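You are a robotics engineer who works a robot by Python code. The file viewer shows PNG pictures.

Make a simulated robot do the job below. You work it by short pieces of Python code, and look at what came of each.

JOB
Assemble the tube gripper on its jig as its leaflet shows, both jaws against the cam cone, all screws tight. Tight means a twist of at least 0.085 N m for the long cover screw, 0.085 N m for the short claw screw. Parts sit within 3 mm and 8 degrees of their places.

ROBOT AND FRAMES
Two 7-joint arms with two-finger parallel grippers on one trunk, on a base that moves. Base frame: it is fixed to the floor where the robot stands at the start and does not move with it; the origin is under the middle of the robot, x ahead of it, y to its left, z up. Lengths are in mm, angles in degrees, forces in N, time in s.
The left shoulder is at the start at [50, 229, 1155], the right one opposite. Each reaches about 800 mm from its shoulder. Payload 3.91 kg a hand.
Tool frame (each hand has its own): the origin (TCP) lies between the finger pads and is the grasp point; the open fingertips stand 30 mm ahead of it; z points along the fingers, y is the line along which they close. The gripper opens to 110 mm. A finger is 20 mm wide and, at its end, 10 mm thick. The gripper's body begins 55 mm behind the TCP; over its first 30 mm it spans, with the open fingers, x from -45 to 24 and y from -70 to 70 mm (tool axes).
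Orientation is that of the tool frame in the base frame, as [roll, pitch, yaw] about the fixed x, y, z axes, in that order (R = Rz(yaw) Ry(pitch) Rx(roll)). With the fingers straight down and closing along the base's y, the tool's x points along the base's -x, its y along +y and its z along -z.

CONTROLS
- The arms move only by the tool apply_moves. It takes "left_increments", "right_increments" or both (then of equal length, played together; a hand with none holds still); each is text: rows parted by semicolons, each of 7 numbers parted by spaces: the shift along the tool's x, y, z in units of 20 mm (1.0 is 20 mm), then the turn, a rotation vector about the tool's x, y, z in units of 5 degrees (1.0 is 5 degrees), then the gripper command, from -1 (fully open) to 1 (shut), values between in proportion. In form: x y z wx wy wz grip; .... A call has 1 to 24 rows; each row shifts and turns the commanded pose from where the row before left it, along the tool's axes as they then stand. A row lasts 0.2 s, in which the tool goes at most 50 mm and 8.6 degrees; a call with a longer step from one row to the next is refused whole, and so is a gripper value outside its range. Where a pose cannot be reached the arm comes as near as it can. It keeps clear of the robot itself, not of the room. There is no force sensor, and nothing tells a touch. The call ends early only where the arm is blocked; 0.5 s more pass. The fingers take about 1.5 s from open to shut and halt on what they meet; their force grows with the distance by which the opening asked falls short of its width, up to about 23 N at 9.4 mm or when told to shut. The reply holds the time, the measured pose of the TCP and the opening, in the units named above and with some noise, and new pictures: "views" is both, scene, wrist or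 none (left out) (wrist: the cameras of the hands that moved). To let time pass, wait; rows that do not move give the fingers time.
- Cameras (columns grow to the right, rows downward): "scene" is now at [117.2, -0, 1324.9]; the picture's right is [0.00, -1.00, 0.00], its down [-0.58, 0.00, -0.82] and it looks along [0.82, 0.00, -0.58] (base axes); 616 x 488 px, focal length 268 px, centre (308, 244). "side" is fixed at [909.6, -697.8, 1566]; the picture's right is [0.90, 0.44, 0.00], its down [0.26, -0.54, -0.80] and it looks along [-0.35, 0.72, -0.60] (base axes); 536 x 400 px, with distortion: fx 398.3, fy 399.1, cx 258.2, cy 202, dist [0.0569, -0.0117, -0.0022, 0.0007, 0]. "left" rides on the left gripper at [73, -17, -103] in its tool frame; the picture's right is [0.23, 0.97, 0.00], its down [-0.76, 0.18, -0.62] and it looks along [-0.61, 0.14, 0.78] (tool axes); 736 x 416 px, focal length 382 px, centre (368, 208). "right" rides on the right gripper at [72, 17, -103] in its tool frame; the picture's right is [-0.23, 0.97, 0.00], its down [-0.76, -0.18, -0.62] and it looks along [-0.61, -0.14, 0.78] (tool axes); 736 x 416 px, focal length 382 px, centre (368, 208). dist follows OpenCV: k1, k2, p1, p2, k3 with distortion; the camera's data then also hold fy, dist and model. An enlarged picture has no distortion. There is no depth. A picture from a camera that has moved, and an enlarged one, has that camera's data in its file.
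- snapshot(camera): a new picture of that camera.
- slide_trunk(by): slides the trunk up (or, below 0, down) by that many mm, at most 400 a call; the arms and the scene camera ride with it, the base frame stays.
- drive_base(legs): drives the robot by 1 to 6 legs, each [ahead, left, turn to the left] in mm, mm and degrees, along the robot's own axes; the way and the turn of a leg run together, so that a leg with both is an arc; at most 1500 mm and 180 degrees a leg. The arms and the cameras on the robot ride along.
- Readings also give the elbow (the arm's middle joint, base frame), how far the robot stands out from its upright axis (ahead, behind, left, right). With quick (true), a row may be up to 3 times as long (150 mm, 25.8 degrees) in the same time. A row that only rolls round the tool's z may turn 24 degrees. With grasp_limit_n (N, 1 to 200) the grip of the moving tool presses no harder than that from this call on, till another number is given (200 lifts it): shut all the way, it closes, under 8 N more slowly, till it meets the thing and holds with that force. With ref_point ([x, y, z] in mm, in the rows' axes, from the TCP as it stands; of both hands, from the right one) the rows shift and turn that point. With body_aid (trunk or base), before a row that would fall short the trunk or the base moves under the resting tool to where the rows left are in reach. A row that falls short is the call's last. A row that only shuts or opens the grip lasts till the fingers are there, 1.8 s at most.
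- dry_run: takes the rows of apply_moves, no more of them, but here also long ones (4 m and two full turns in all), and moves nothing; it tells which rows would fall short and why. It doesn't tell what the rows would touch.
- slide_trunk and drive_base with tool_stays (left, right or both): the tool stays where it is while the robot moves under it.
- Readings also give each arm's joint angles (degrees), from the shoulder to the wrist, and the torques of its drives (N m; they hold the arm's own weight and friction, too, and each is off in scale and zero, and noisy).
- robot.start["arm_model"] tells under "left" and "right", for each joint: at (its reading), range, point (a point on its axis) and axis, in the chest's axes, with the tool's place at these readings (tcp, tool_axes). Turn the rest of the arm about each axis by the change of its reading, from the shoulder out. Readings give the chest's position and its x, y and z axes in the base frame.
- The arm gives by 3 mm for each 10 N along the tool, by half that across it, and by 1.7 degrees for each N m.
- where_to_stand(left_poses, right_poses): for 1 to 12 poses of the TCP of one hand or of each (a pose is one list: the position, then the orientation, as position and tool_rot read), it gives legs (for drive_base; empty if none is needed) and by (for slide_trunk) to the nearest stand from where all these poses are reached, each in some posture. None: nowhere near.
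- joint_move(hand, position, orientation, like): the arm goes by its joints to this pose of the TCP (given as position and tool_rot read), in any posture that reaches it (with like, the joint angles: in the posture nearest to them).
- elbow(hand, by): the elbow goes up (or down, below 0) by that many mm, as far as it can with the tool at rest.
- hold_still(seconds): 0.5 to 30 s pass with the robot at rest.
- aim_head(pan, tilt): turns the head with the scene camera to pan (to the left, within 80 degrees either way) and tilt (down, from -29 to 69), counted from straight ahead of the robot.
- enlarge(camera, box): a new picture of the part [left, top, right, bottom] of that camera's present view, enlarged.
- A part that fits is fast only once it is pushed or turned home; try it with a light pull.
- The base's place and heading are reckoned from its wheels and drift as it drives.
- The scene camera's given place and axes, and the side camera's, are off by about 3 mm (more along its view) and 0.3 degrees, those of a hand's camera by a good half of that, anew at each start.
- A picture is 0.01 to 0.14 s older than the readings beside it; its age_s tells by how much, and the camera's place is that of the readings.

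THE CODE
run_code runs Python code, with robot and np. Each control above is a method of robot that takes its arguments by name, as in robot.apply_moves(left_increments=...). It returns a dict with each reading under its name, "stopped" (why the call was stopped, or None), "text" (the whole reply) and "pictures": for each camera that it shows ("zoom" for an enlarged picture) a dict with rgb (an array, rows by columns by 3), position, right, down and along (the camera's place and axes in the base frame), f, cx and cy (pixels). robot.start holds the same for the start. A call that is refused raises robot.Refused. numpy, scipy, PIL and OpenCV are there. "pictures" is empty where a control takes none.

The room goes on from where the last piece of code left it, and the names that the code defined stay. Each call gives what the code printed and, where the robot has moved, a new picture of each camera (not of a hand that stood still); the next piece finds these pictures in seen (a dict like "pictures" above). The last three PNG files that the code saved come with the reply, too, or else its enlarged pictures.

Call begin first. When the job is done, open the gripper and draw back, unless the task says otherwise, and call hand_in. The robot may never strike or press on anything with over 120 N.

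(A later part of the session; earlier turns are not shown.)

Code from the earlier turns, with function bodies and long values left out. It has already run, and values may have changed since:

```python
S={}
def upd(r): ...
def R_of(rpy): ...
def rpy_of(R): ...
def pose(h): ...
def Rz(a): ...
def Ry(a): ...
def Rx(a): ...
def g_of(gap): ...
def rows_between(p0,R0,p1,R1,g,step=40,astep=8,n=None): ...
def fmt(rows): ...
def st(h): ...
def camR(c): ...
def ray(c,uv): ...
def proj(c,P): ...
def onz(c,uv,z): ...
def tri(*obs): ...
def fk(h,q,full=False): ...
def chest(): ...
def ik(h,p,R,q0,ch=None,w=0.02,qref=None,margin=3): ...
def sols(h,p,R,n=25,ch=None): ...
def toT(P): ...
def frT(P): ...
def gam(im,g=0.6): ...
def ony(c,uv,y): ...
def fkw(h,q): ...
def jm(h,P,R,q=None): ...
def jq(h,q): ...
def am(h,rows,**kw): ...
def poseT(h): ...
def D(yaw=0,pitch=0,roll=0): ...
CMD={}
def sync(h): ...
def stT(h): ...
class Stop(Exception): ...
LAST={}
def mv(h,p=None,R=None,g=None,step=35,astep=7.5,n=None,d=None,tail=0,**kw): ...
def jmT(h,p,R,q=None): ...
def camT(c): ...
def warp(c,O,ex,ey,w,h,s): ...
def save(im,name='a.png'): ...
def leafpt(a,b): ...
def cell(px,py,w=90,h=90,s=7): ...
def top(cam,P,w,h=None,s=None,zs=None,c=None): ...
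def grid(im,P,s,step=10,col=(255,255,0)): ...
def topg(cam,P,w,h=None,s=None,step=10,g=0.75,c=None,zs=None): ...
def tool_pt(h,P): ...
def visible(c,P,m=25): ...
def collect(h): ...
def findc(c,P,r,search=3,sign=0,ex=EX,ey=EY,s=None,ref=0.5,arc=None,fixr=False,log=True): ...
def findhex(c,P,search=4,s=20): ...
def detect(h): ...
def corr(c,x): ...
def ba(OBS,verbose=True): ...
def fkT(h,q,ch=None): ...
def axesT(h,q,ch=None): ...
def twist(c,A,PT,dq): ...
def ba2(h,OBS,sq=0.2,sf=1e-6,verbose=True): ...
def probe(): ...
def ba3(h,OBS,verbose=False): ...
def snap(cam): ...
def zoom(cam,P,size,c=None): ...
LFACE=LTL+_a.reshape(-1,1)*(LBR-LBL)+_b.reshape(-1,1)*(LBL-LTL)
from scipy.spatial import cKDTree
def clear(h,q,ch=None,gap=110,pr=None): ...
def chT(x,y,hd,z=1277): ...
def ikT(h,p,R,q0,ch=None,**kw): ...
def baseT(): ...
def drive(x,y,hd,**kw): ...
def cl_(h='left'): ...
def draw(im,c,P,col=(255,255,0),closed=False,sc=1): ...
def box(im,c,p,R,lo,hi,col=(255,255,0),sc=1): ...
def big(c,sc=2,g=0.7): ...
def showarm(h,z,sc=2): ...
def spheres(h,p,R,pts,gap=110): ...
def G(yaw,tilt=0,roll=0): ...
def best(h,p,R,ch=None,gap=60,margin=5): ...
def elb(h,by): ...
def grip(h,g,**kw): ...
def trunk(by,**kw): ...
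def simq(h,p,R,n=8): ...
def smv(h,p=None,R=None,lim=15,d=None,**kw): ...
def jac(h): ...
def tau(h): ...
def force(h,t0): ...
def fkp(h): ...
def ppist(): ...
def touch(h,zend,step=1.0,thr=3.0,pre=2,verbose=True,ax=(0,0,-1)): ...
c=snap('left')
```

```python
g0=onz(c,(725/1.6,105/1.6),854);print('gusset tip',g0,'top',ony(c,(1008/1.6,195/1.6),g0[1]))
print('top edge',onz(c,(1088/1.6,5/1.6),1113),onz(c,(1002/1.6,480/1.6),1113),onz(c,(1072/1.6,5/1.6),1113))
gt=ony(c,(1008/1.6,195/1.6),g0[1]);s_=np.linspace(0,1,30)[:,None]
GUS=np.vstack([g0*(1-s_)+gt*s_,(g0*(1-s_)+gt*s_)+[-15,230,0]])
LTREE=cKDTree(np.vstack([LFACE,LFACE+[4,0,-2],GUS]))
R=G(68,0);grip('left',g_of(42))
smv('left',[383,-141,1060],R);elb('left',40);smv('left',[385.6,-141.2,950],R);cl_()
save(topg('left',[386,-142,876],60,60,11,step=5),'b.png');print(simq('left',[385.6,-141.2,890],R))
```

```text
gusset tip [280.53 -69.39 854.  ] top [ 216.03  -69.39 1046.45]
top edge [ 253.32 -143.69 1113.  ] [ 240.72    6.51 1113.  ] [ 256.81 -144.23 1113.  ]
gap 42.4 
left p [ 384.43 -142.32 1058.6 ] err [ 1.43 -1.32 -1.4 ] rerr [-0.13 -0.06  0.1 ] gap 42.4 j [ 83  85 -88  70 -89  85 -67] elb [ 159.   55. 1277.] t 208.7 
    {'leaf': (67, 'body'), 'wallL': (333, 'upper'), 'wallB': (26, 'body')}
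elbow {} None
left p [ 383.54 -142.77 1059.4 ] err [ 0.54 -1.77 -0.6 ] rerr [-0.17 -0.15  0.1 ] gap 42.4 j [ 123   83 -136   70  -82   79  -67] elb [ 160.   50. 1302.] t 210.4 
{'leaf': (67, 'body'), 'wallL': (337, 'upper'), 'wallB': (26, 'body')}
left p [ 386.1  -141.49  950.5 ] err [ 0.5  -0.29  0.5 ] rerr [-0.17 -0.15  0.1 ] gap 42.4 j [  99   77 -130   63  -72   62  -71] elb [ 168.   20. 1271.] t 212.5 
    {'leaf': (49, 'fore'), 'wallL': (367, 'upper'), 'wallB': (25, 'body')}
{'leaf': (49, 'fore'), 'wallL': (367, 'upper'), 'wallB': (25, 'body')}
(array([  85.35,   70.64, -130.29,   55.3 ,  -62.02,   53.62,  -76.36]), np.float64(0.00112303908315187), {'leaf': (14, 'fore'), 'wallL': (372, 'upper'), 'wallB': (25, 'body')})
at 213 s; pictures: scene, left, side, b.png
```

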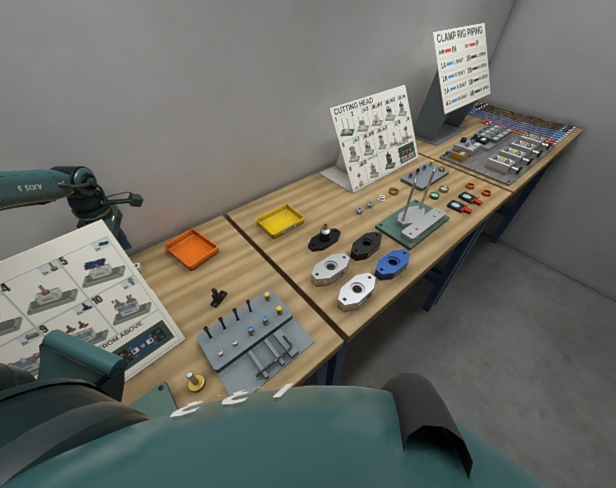

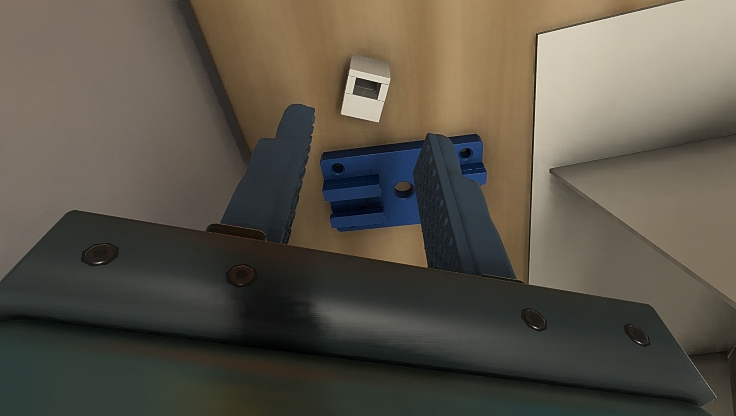

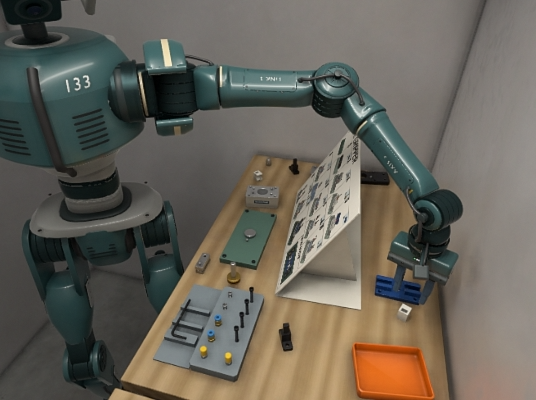

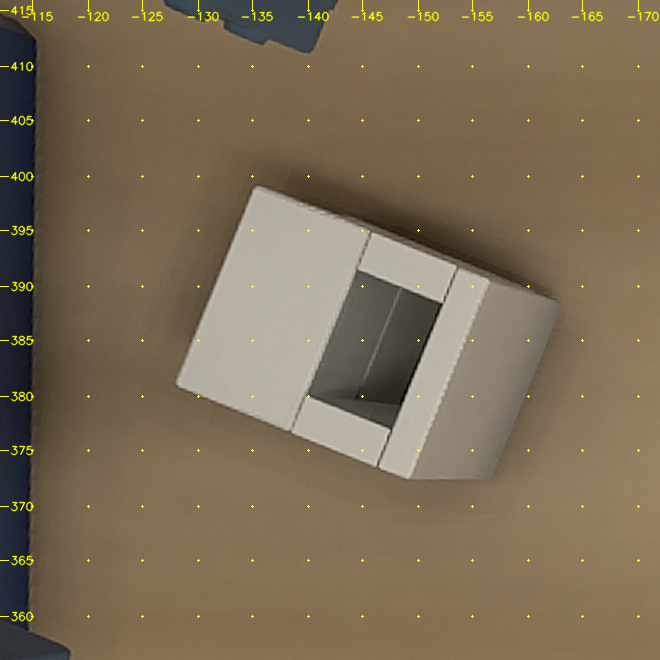

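```python
smv('left',[385.8,-142.0,920],R);elb('left',15);print(simq('left',[385.8,-142.0,892],R))
smv('left',[385.8,-142.0,892],R,lim=12,step=12);cl_()
grip('left',1);PG=fkp('left');print(PG)
c1=snap('left');save(showarm('left',zoom('side',[300,-100,1080],300)),'b.png')
smv('left',d=[0,0,40],step=15,lim=10)
c2=snap('left');save(np.vstack([gam(c1['rgb'][:250]),gam(c2['rgb'][:250])]))
```

```text
left p [ 386.61 -141.48  918.4 ] err [ 0.81  0.52 -1.6 ] rerr [-0.13 -0.06  0.1 ] gap 42.4 j [  92   75 -129   60  -69   59  -73] elb [ 174.    9. 1259.] t 213.2 
    {'leaf': (29, 'fore'), 'wallL': (381, 'upper'), 'wallB': (24, 'body')}
elbow {} None
left p [ 386.39 -141.55  919.6 ] err [ 0.59  0.45 -0.4 ] rerr [-0.07 -0.19  0.1 ] gap 42.4 j [  95   74 -133   60  -67   58  -73] elb [ 173.    3. 1262.] t 214.4 
{'leaf': (29, 'fore'), 'wallL': (383, 'upper'), 'wallB': (24, 'body')}
(array([  88.64,   71.28, -132.83,   56.7 ,  -62.37,   54.13,  -75.75]), np.float64(0.0005197221830814308), {'leaf': (15, 'fore'), 'wallL': (384, 'upper'), 'wallB': (24, 'body')})
left p [ 386.66 -142.91  891.8 ] err [ 0.86 -0.91 -0.2 ] rerr [-0.17 -0.15  0.1 ] gap 42.4 j [  82   71 -126   55  -64   54  -76] elb [ 173.  -12. 1248.] t 215.4 
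    {'leaf': (15, 'fore'), 'wallL': (398, 'upper'), 'wallB': (24, 'body')}
{'leaf': (15, 'fore'), 'wallL': (398, 'upper'), 'wallB': (24, 'body')}
gap 19.6 
[ 386.64 -141.22  891.51]
left p [ 386.12 -142.51  931.5 ] err [ 0.32 -0.51 -0.5 ] rerr [-0.17 -0.15  0.1 ] gap 19.6 j [  88   76 -122   61  -72   61  -72] elb [ 170.   13. 1266.] t 217.7 
    {'leaf': (37, 'fore'), 'wallL': (375, 'upper'), 'wallB': (24, 'body')}
at 218 s; pictures: scene, left, side, b.png, a.png
```

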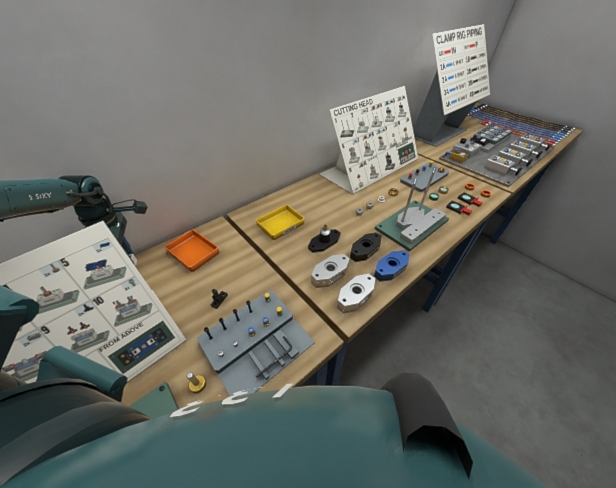

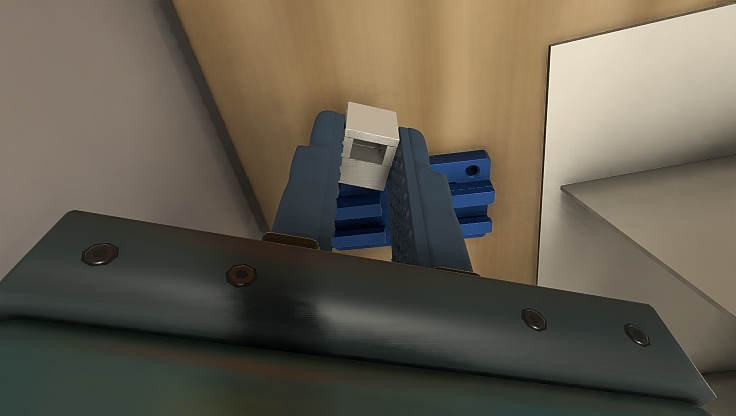

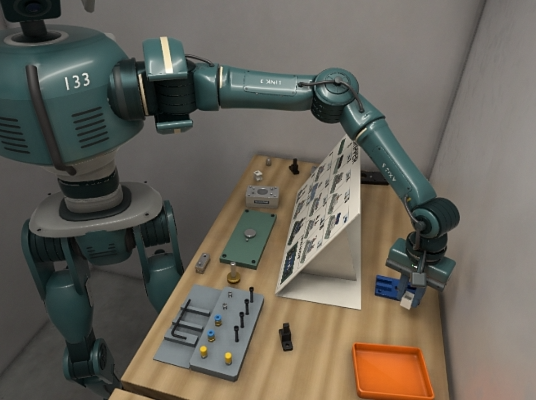

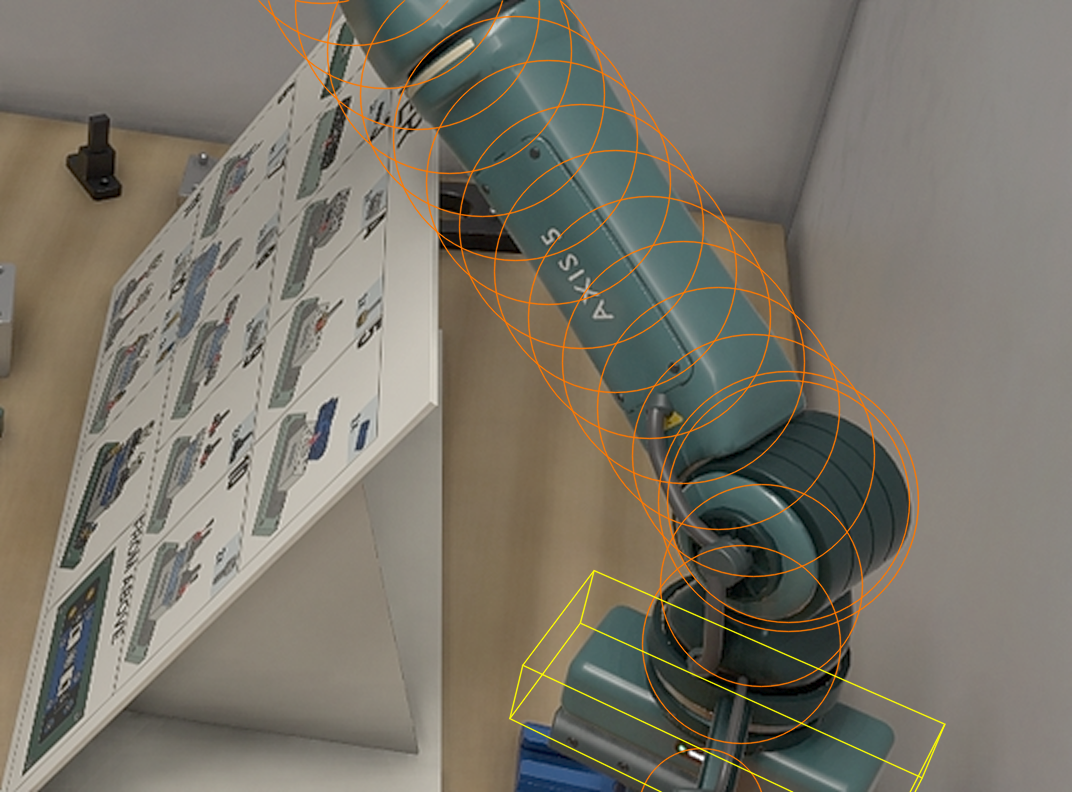

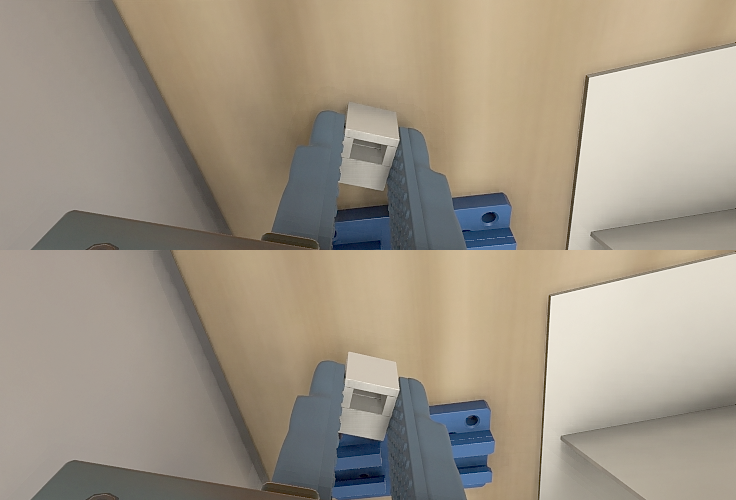

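```python
smv('left',[380,-150,1060]);smv('left',[350,-230,1190]);smv('left',[200,-300,1170],G(40));smv('left',[80,-260,1080],G(10))
print(simq('left',[58,-148,930],G(0)))
print(simq('left',[165,-345,930],G(0)))
```

```text
left p [ 381.03 -148.32 1060.3 ] err [1.03 1.68 0.3 ] rerr [-0.17 -0.15  0.1 ] gap 19.6 j [ 105   84 -112   71  -86   83  -66] elb [ 157.   52. 1284.] t 219.1 
    {'leaf': (63, 'body'), 'wallL': (336, 'upper'), 'wallB': (30, 'body')}
left p [ 347.85 -229.39 1186.  ] err [-2.15  0.61 -4.  ] rerr [-0.17 -0.15  0.1 ] gap 19.6 j [ 114   74 -104   72  -87  101  -55] elb [ 169.    6. 1317.] t 220.7 
left p [ 199.38 -298.56 1168.9 ] err [-0.62  1.44 -1.1 ] rerr [ 0.06 -0.08  0.  ] gap 19.6 j [ 114   72 -104  101  -82   97  -52] elb [ 171.   -3. 1318.] t 222.1 
left p [  78.54 -260.6  1077.5 ] err [-1.46 -0.6  -2.5 ] rerr [ 0.02 -0.1   0.1 ] gap 19.6 j [ 104   79 -107  130  -90   86  -59] elb [ 170.   26. 1295.] t 223.5 
(array([  85.27,   93.95, -126.39,  136.66, -122.2 ,   62.91,  -69.68]), np.float64(0.0014987911220421721), {'leaf': (61, 'fing'), 'wallL': (284, 'upper'), 'wallB': (251, 'upper')})
(array([  85.92,   59.32, -113.68,   94.93,  -94.85,   63.13,  -83.04]), np.float64(0.0017442028479615504), {'leaf': (79, 'fore'), 'wallL': (371, 'upper'), 'wallB': (235, 'upper')})
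at 223 s; pictures: scene, left, side
```

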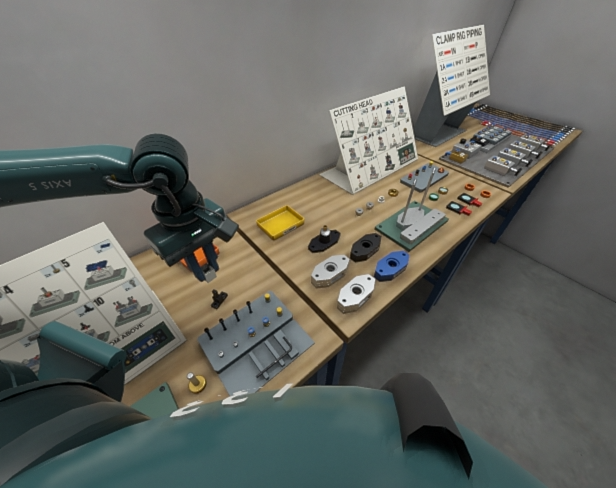

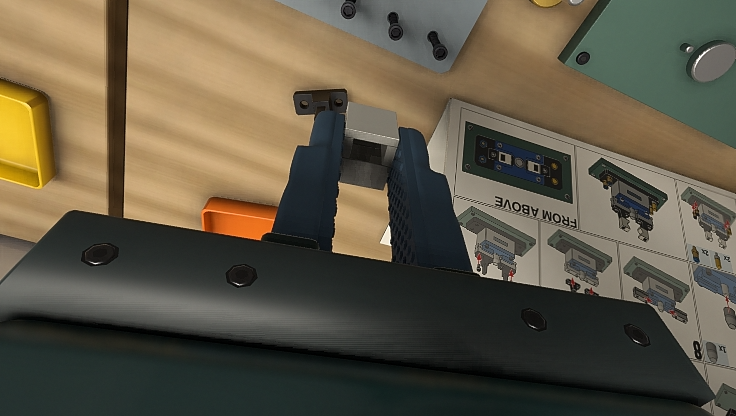

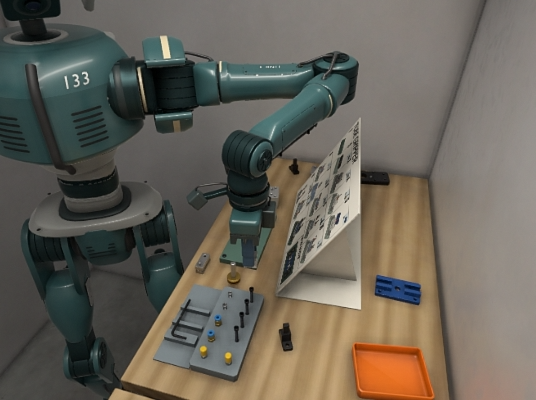

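```python
smv('left',[62,-143,1000],G(0));smv('left',[62,-143,925],G(0))
save(gam(zoom('side',[50,-148,880],170)['rgb']),'a.png')
smv('left',[62,-143,898],G(0),step=15);touch('left',10)
mv('left',d=[0,0,0.8]);grip('left',g_of(36));smv('left',d=[0,0,80],step=20)
save(gam(zoom('side',[50,-148,880],170)['rgb']),'b.png')
```

```text
left p [  63.81 -143.16  999.9 ] err [ 1.81 -0.16 -0.1 ] rerr [0.1 0.  0.1] gap 19.6 j [  91  104 -115  143 -110   76  -78] elb [ 106.  143. 1268.] t 225.0 
left p [  64.77 -142.92  924.4 ] err [ 2.77  0.08 -0.6 ] rerr [0.1 0.1 0.2] gap 19.6 j [  82   94 -124  135 -122   61  -71] elb [ 134.  107. 1267.] t 226.0 
left p [  62.94 -142.9   897.8 ] err [ 0.94  0.1  -0.2 ] rerr [0.2 0.1 0.1] gap 19.6 j [  79   90 -127  132 -126   56  -67] elb [ 146.   86. 1263.] t 226.9 
    {'leaf': (40, 'fing'), 'wallL': (302, 'upper'), 'wallB': (271, 'upper')}
touch True cmd [  62. -143.  892.] fk [  63.02 -144.17  891.33] F [3.7 5.8 5.1 5.8 3.  9. ]
gap 35.6 
left p [  61.74 -144.52  973.4 ] err [-0.26 -1.52  0.6 ] rerr [0.1 0.  0.2] gap 35.6 j [  83  100 -116  141 -115   69  -75] elb [ 115.  129. 1276.] t 232.6
at 233 s; pictures: scene, left, side, a.png, b.png
```

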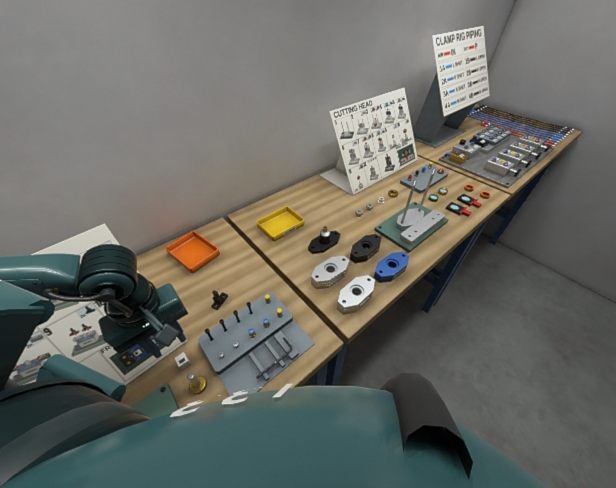

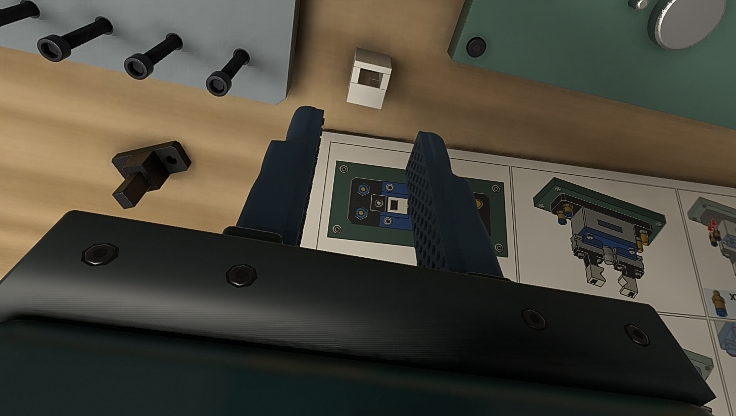

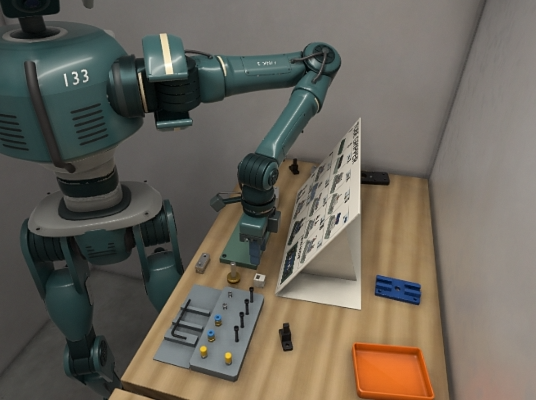

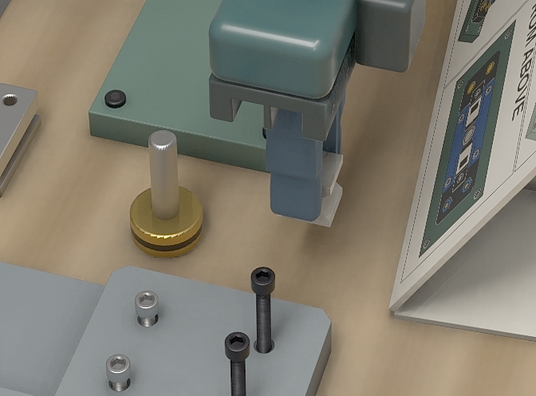

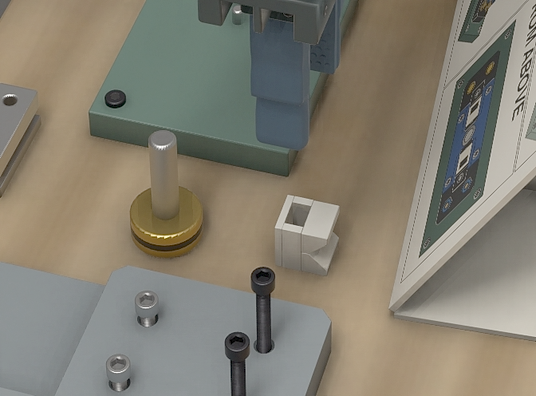

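```python
smv('left',[80,-250,1080],G(10));smv('left',[200,-280,1180],G(10));smv('left',[330,-130,1200],G(0));smv('left',[385,-75,1130],G(0))
elb('left',40);smv('left',[385,-72,1020],G(0));cl_()
save(topg('left',[380,-72,862],130,110,7),'b.png');print(simq('left',[397,-72,894],G(0)))
```

```text
left p [  82.07 -250.36 1080.5 ] err [ 2.07 -0.36  0.5 ] rerr [ 0.06  0.21 -0.  ] gap 35.6 j [ 95  82 -98 132 -91  87 -60] elb [ 163.   42. 1286.] t 234.1 
left p [ 199.64 -279.82 1178.1 ] err [-0.36  0.18 -1.9 ] rerr [ 0.05  0.31 -0.1 ] gap 35.6 j [103  76 -89 104 -84 102 -82] elb [ 168.   13. 1302.] t 235.6 
left p [ 329.54 -129.39 1198.8 ] err [-0.46  0.61 -1.2 ] rerr [-0.2  0.2 -0.1] gap 35.6 j [ 102   91  -83   84  -92  110 -127] elb [ 145.   87. 1286.] t 237.2 
left p [ 384.56  -75.32 1130.  ] err [-0.44 -0.32  0.  ] rerr [-0.   0.1 -0. ] gap 35.6 j [  95   92  -88   71  -92   97 -142] elb [ 138.   95. 1283.] t 238.4 
    {'leaf': (116, 'cam'), 'wallL': (294, 'upper'), 'wallB': (37, 'wrist')}
elbow {} None
left p [ 386.33  -76.24 1129.7 ] err [ 1.33 -1.24 -0.3 ] rerr [-0.  0. -0.] gap 35.6 j [  23   97  -26   71  -83   90 -142] elb [ 139.   95. 1321.] t 240.8 
{'leaf': (118, 'fing'), 'wallL': (294, 'upper'), 'wallB': (38, 'back')}
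left p [ 385.13  -72.68 1018.7 ] err [ 0.13 -0.68 -1.3 ] rerr [-0.   0.1 -0. ] gap 35.6 j [  18   93  -37   70  -81   73 -143] elb [ 145.   89. 1292.] t 242.0 
    {'leaf': (30, 'cam'), 'wallL': (301, 'upper'), 'wallB': (39, 'wrist')}
{'leaf': (30, 'cam'), 'wallL': (301, 'upper'), 'wallB': (39, 'wrist')}
(array([  21.16,   74.07,  -39.31,   51.76,  -91.38,   67.34, -150.04]), np.float64(0.001823720853085177), {'leaf': (-7, 'fore'), 'wallL': (304, 'upper'), 'wallB': (26, 'back')})
at 242 s; pictures: scene, left, side, b.png
```

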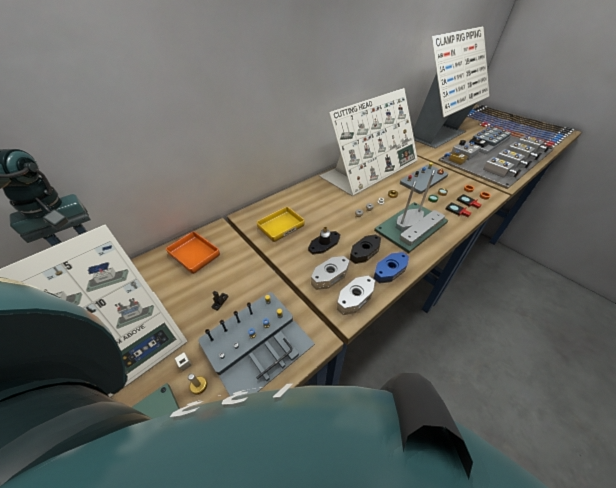

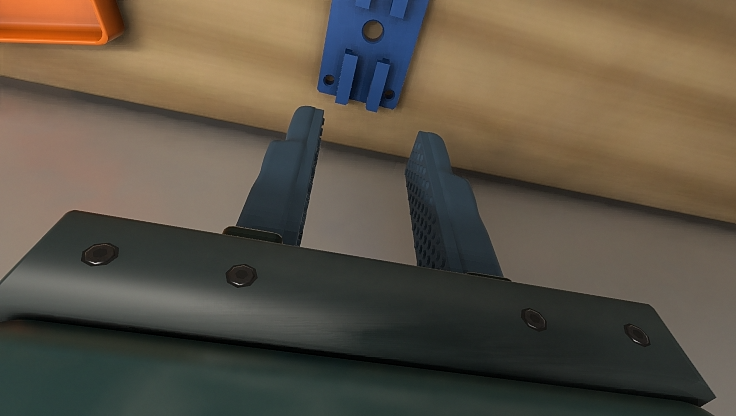

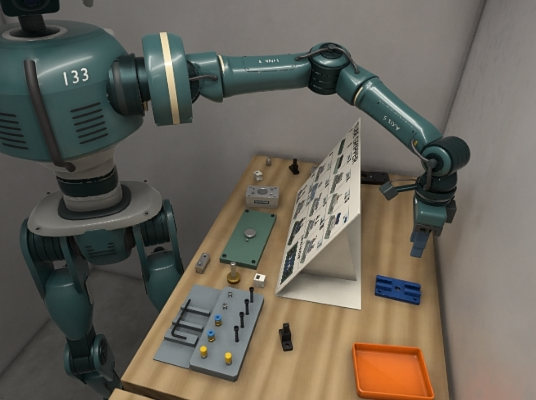

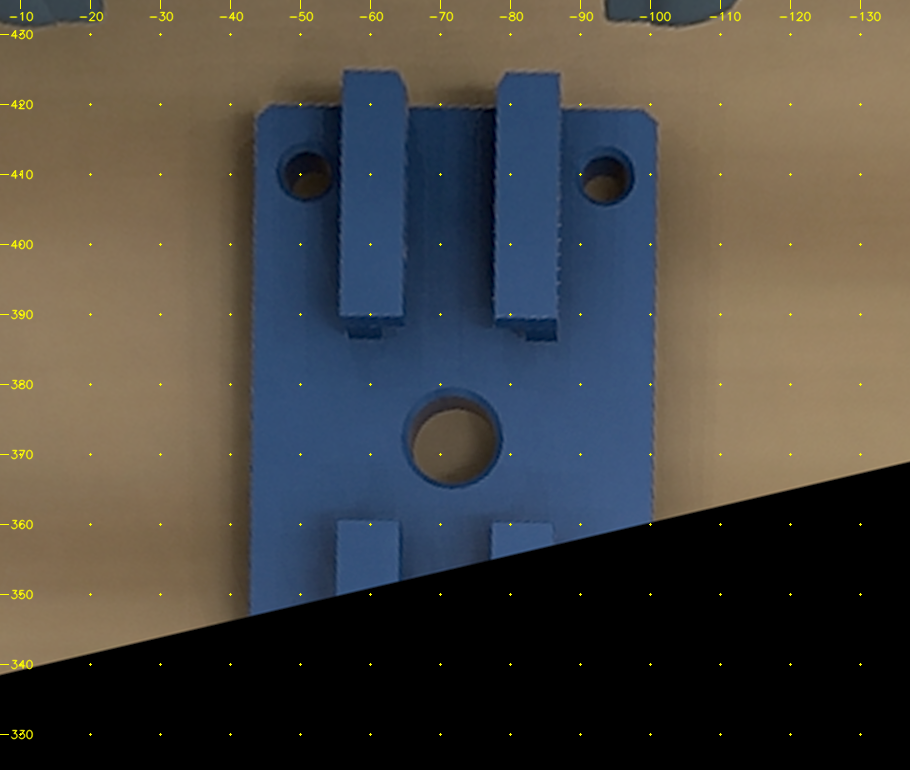

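```python
R=G(-0.7);grip('left',g_of(50));smv('left',[398,-72,980],R)
elb('left',35);print(simq('left',[398,-72,895],R))
smv('left',[398,-72,935],R);print(simq('left',[398,-72,895],R))
save(topg('left',[395,-72,874],90,80,8),'b.png')
```

```text
gap 50.3 
left p [400.79 -73.11 976.9 ] err [ 2.79 -1.11 -3.1 ] rerr [-0.2  0.3  0.2] gap 50.3 j [  20   84  -36   62  -88   74 -147] elb [ 150.   71. 1251.] t 243.9 
    {'leaf': (45, 'cam'), 'wallL': (316, 'upper'), 'wallB': (24, 'back')}
elbow {} None
left p [400.66 -73.29 977.3 ] err [ 2.66 -1.29 -2.7 ] rerr [-0.2  0.2  0.2] gap 50.3 j [  94   86 -120   62  -77   68 -148] elb [ 155.   63. 1278.] t 246.4 
{'leaf': (44, 'cam'), 'wallL': (325, 'upper'), 'wallB': (24, 'back')}
(array([  77.36,   76.26, -123.64,   51.46,  -59.67,   53.59, -154.99]), np.float64(0.001998338549715049), {'leaf': (22, 'fore'), 'wallL': (327, 'upper'), 'wallB': (25, 'back')})
left p [400.31 -73.53 929.4 ] err [ 2.31 -1.53 -5.6 ] rerr [-0.1  0.2  0.2] gap 50.3 j [  89   81 -125   57  -68   60 -151] elb [ 161.   44. 1264.] t 247.3 
    {'leaf': (42, 'fore'), 'wallL': (346, 'upper'), 'wallB': (24, 'back')}
(array([  80.92,   77.05, -126.37,   52.64,  -60.26,   54.17, -154.48]), np.float64(0.000961968991210335), {'leaf': (21, 'fore'), 'wallL': (345, 'upper'), 'wallB': (25, 'back')})
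at 247 s; pictures: scene, left, side, b.png
```

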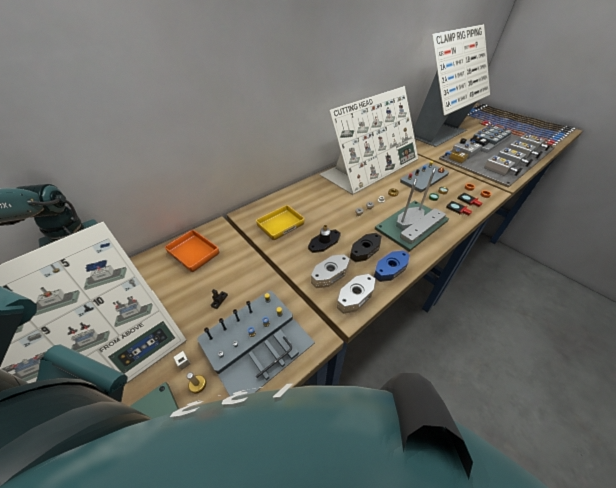

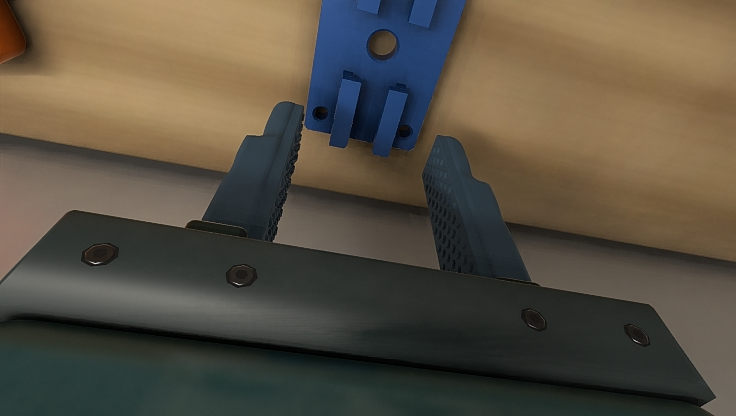

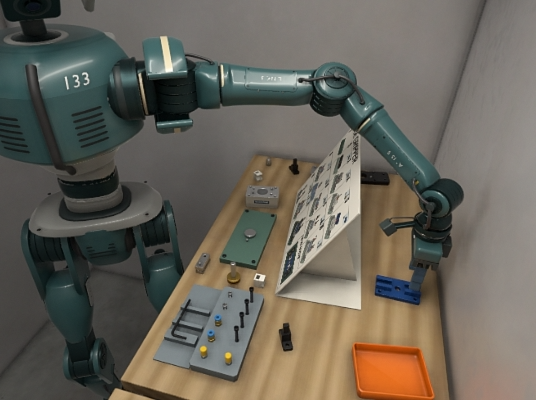

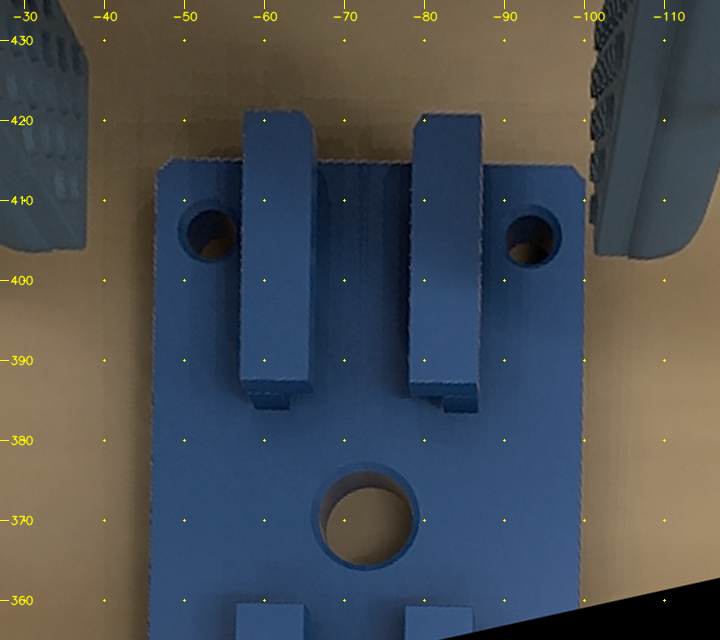

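```python
print(toT(S['chest position']),S['chest axes'],fkp('left'),poseT('left')[0],tau('left'))
upd(robot.hold_still(seconds=1.5))
print(toT(S['chest position']),S['chest axes'],fkp('left'),poseT('left')[0],tau('left'))
mv('left',d=[0,0,0]);print(toT(S['chest position']),fkp('left'),poseT('left')[0],tau('left'))
mv('left',d=[0,0,-10]);print(toT(S['chest position']),fkp('left'),poseT('left')[0],CMD['left'][0],tau('left'))
```

```text
[-355.41 -129.04 1277.8 ] [[0.6459, -0.7634, -0.0001], [0.7634, 0.6459, 0.0], [0.0, 0.0, 1.0]] [399.04 -72.5  931.63] [400.31 -73.53 929.4 ] [ 7.22  0.56  3.88 -2.59 -0.04 -0.02  0.01]
[-355.51 -129.03 1277.8 ] [[0.6459, -0.7634, 0.0], [0.7634, 0.6459, 0.0], [0.0, 0.0, 1.0]] [398.87 -72.13 932.18] [399.31 -73.46 933.  ] [ 6.69  0.16  3.47 -2.78  0.02 -0.04 -0.01]
[-355.51 -129.03 1277.8 ] [398.87 -72.13 932.18] [399.21 -73.44 932.9 ] [ 6.6   0.1   3.64 -2.67  0.   -0.03 -0.04]
[-355.41 -129.04 1277.8 ] [399.16 -73.6  923.56] [400.93 -72.93 922.5 ] [398. -72. 925.] [ 7.25  1.07  3.49 -2.42 -0.01 -0.04  0.01]
at 250 s; pictures: scene, left, side
```

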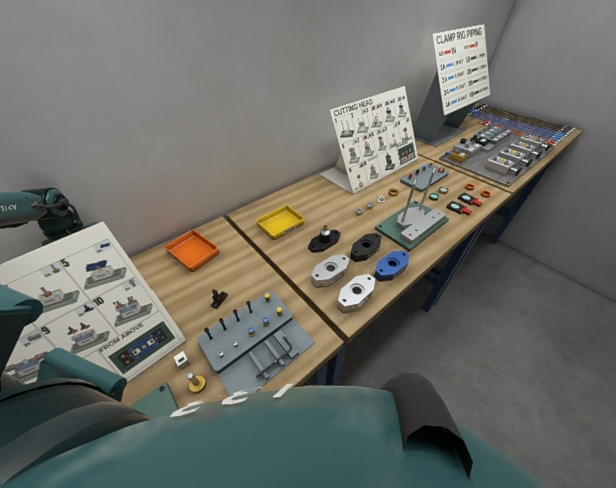

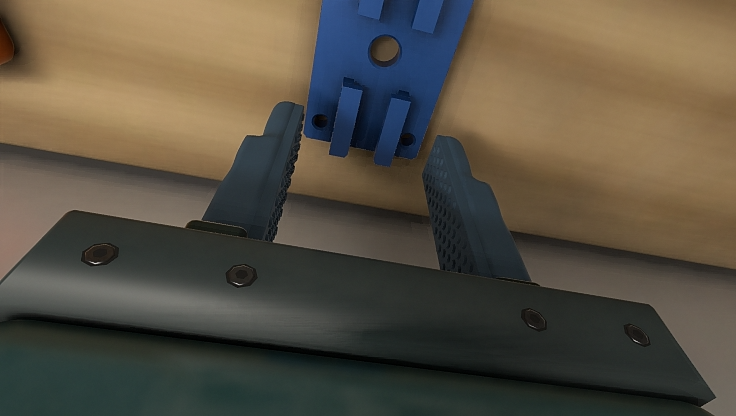

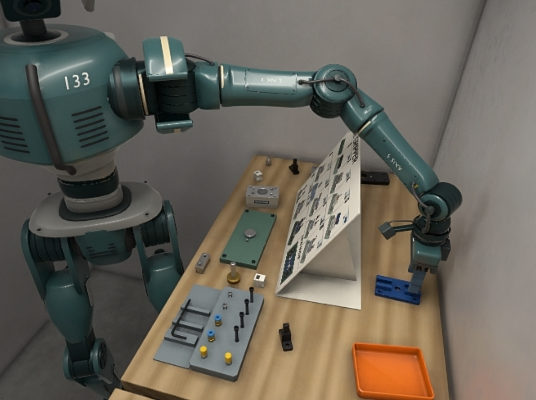

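```python
smv('left',[397,-71.5,900],step=8);cl_();touch('left',4,step=1)
if LAST: pass
print(fkp('left'));cl_()
mv('left',d=[0,0,0.5]);grip('left',1);PG=fkp('left');print(PG)
c1=snap('left')
smv('left',d=[0,0,30],step=8,lim=10)
c2=snap('left');save(np.vstack([gam(c1['rgb'][:250]),gam(c2['rgb'][:250])]))
save(gam(zoom('side',[380,-72,890],170)['rgb']),'b.png')
```

```text
left p [398.71 -71.12 899.2 ] err [ 1.71  0.38 -0.8 ] rerr [-0.1  0.2  0.2] gap 50.3 j [  82   78 -126   53  -62   55 -154] elb [ 171.   26. 1257.] t 250.9 
    {'leaf': (24, 'fore'), 'wallL': (362, 'upper'), 'wallB': (25, 'back')}
{'leaf': (24, 'fore'), 'wallL': (362, 'upper'), 'wallB': (25, 'back')}
touch False cmd [397.  -71.5 896. ] fk [398.12 -71.95 895.83] F [ 2.8  2.  -1.2  2.1]
[398.12 -71.95 895.83]
{'leaf': (21, 'fore'), 'wallL': (365, 'upper'), 'wallB': (25, 'back')}
gap 29.9 
[397.34 -72.39 896.49]
left p [398.33 -73.28 927.  ] err [ 1.33 -1.78  0.5 ] rerr [-0.  -0.1 -0.3] gap 29.9 j [  87   81 -124   57  -68   59 -151] elb [ 161.   42. 1266.] t 256.3 
    {'leaf': (39, 'fore'), 'wallL': (345, 'upper'), 'wallB': (24, 'back')}
at 256 s; pictures: scene, left, side, a.png, b.png
```

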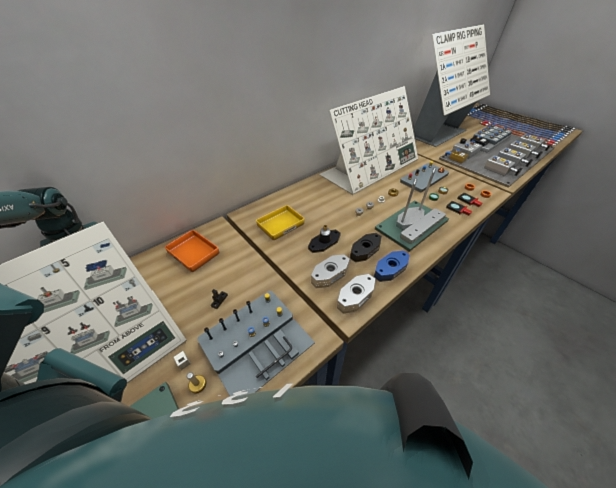

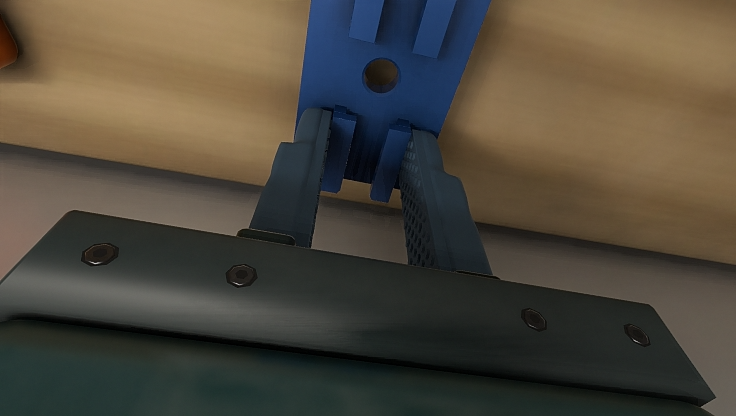

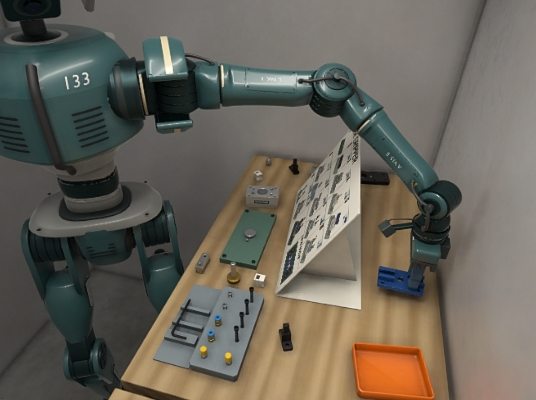

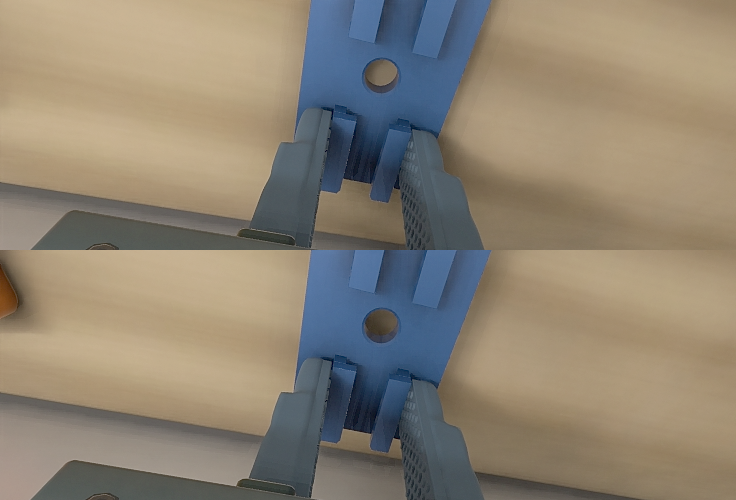

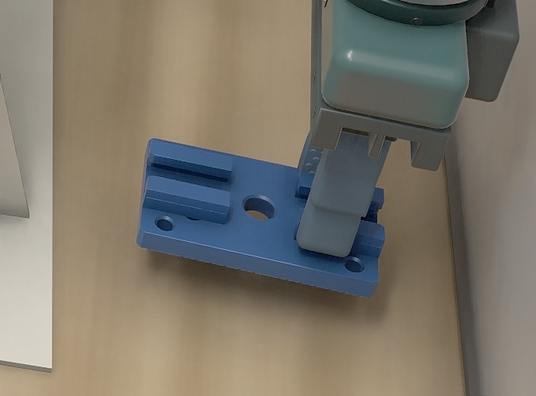

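```python
smv('left',[396,-90,1060],step=20);smv('left',[380,-260,1100],step=20);smv('left',[290,-365,1060],G(0),step=20)
print(simq('left',[215,-365,900],G(0)))
smv('left',[215,-365,990],G(0),step=20)
save(gam(zoom('side',[190,-340,880],260)['rgb']),'b.png')
```

```text
left p [ 397.49  -90.09 1058.3 ] err [ 1.49 -0.09 -1.7 ] rerr [-0.  -0.1 -0.3] gap 29.9 j [ 103   89 -109   67  -87   84 -143] elb [ 150.   77. 1277.] t 258.0 
    {'leaf': (62, 'cam'), 'wallL': (311, 'upper'), 'wallB': (26, 'back')}
left p [ 383.65 -258.45 1098.7 ] err [ 3.65  1.55 -1.3 ] rerr [-0.  -0.1 -0.3] gap 29.9 j [ 100   66 -104   58  -84   88 -130] elb [ 180.  -41. 1296.] t 260.4 
    {'leaf': (119, 'body'), 'wallL': (426, 'upper'), 'wallB': (41, 'back')}
left p [ 291.32 -365.13 1058.1 ] err [ 1.32 -0.13 -1.9 ] rerr [ 0.  -0.1 -0. ] gap 29.9 j [  95   57 -105   69  -84   81 -109] elb [ 175.  -89. 1289.] t 262.6 
(array([  79.18,   53.48, -109.82,   77.64,  -90.51,   60.8 ,  -94.8 ]), np.float64(0.0012725611394933994), {'leaf': (60, 'fore'), 'wallL': (445, 'upper'), 'wallB': (142, 'back')})
left p [ 216.06 -364.66  988.  ] err [ 1.06  0.34 -2.  ] rerr [ 0.  -0.1 -0. ] gap 29.9 j [  89   59 -108   85  -89   71  -94] elb [ 176.  -81. 1275.] t 264.3
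at 264 s; pictures: scene, left, side, b.png
```

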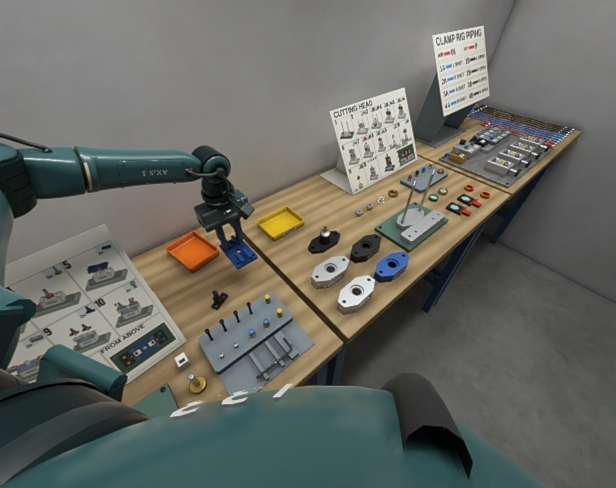

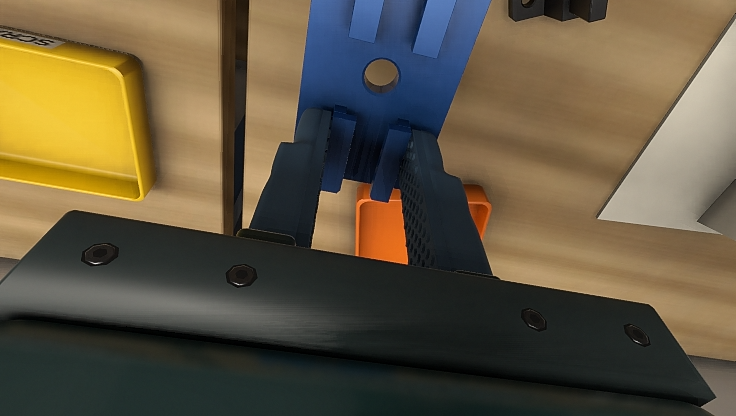

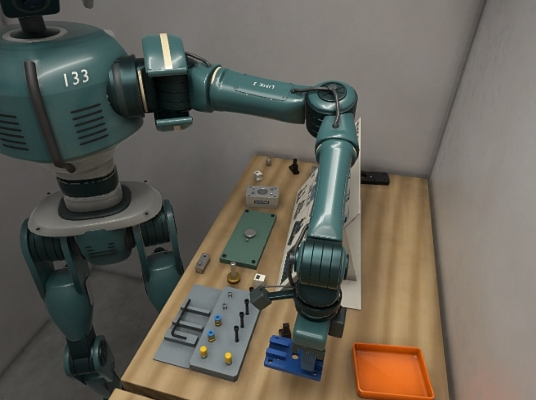

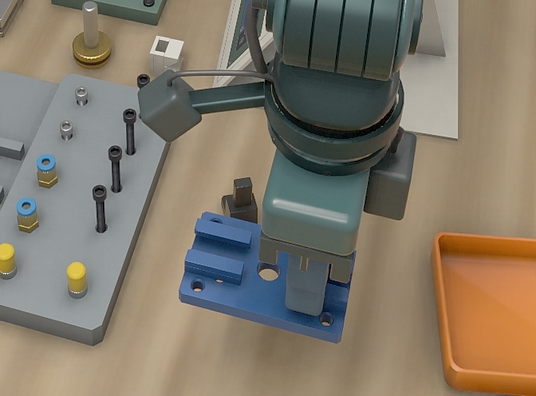

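```python
smv('left',[197,-365,935],step=20);smv('left',[197,-365,904],step=10);touch('left',11,thr=3.5)
print(fkp('left'));c1=snap('left')
mv('left',d=[0,0,0.8]);grip('left',g_of(46));smv('left',d=[0,0,90],step=20)
save(gam(zoom('side',[170,-340,880],220)['rgb']),'b.png')
```

```text
left p [ 198.36 -367.12  933.7 ] err [ 1.36 -2.12 -1.3 ] rerr [ 0.  -0.2 -0. ] gap 29.9 j [  83   56 -109   84  -92   65  -90] elb [ 174.  -95. 1251.] t 265.3 
left p [ 198.47 -364.81  902.6 ] err [ 1.47  0.19 -1.4 ] rerr [ 0.  -0.2 -0. ] gap 29.9 j [  79   54 -109   81  -93   61  -91] elb [ 174. -105. 1237.] t 266.6 
touch True cmd [ 197. -365.  895.] fk [ 199.35 -364.37  896.25] F [ 2.   4.   4.4  3.5  3.   2.8  3.9  6.  11. ]
[ 199.35 -364.37  896.25]
gap 45.8 
left p [ 199.03 -364.5   984.  ] err [ 2.03  0.5  -1.8 ] rerr [ 0.  -0.2 -0. ] gap 45.8 j [  92   59 -111   90  -89   71  -90] elb [ 178.  -82. 1271.] t 274.2
at 274 s; pictures: scene, left, side, b.png
```

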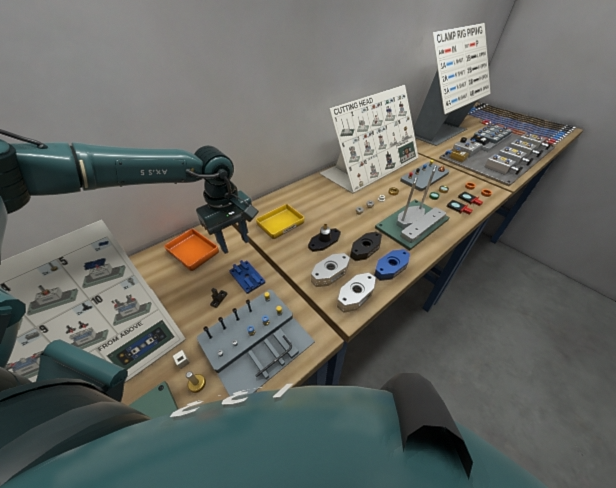

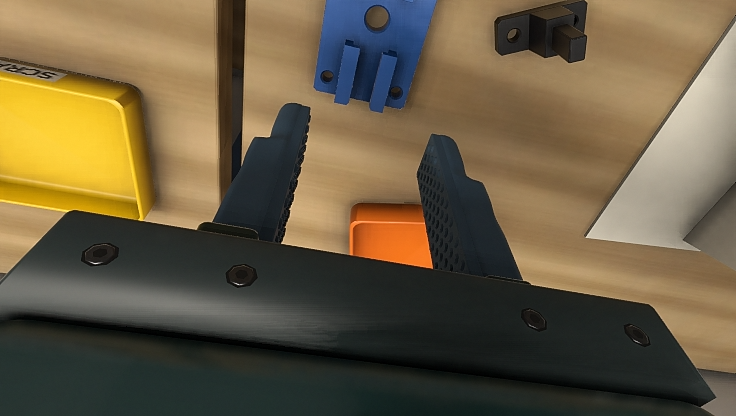

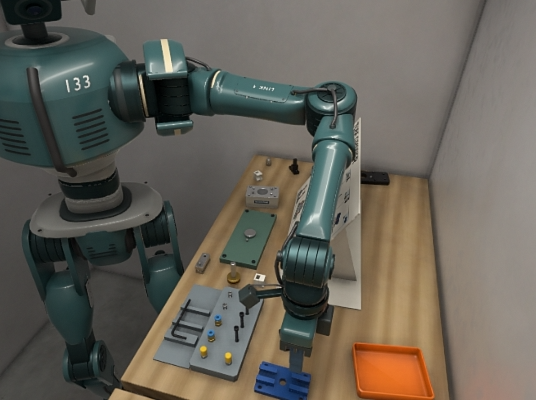

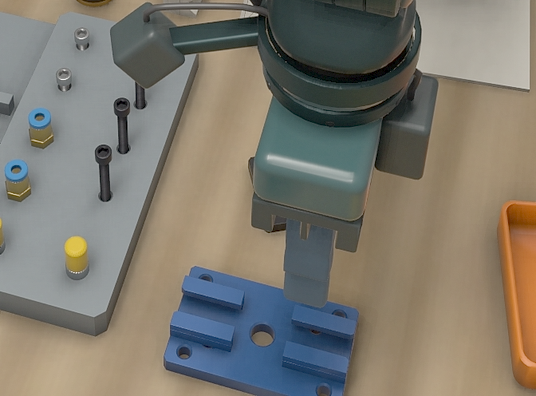

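```python
smv('left',[180,-300,1100]);smv('left',[120,-200,1200],G(0))
drive(-385,-110,-59.8);drive(-385,-110,-30);drive(-338,-110,-30);stT('left')
upd(robot.aim_head(pan=55,tilt=35))
smv('left',[160,200,1200],G(30));smv('left',[200,330,1150],G(30,0,0));cl_()
save(topg('left',[255,378,864],110,210,5,zs=230),'a.png')
```

```text
left p [ 183.32 -300.4  1098.9 ] err [ 3.32 -0.4  -1.1 ] rerr [-0.1 -0.2 -0. ] gap 45.8 j [ 104   74 -105  106  -87   88  -88] elb [ 173.    1. 1301.] t 275.5 
left p [ 122.56 -202.15 1198.3 ] err [ 2.56 -2.15 -1.7 ] rerr [-0.2 -0.3  0.1] gap 45.8 j [116  90 -92 126 -76 109 -81] elb [ 150.   81. 1291.] t 277.0 
base [-387.3 -108.5  -59.8] took 1.5  
base [-387.6 -108.7  -30. ] took 2.0  
base [-339.2 -109.4  -30. ] took 1.4  
left p [ 111.9    63.94 1198.4 ] err [0. 0. 0.] rerr [0. 0. 0.] gap 45.8 j [116  90 -92 126 -76 109 -81] elb [  -8.  321. 1286.] t 281.9 
left p [ 160.72  201.45 1201.  ] err [0.72 1.45 1.  ] rerr [-0.  -0.  -0.1] gap 45.8 j [ 112  102  -87  110  -86  116 -112] elb [ -62.  351. 1261.] t 284.9 
    {'leaf': (79, 'fing'), 'wallL': (38, 'upper'), 'wallB': (252, 'back')}
left p [ 200.81  332.07 1150.9 ] err [0.81 2.07 0.9 ] rerr [-0.04 -0.14 -0.2 ] gap 45.8 j [  96  107  -84   87  -92  102 -140] elb [ -96.  361. 1280.] t 286.5 
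    {'leaf': (41, 'fing'), 'wallL': (26, 'upper'), 'wallB': (211, 'back')}
{'leaf': (41, 'fing'), 'wallL': (26, 'upper'), 'wallB': (211, 'back')}
at 286 s; pictures: scene, right, left, side, a.png
```

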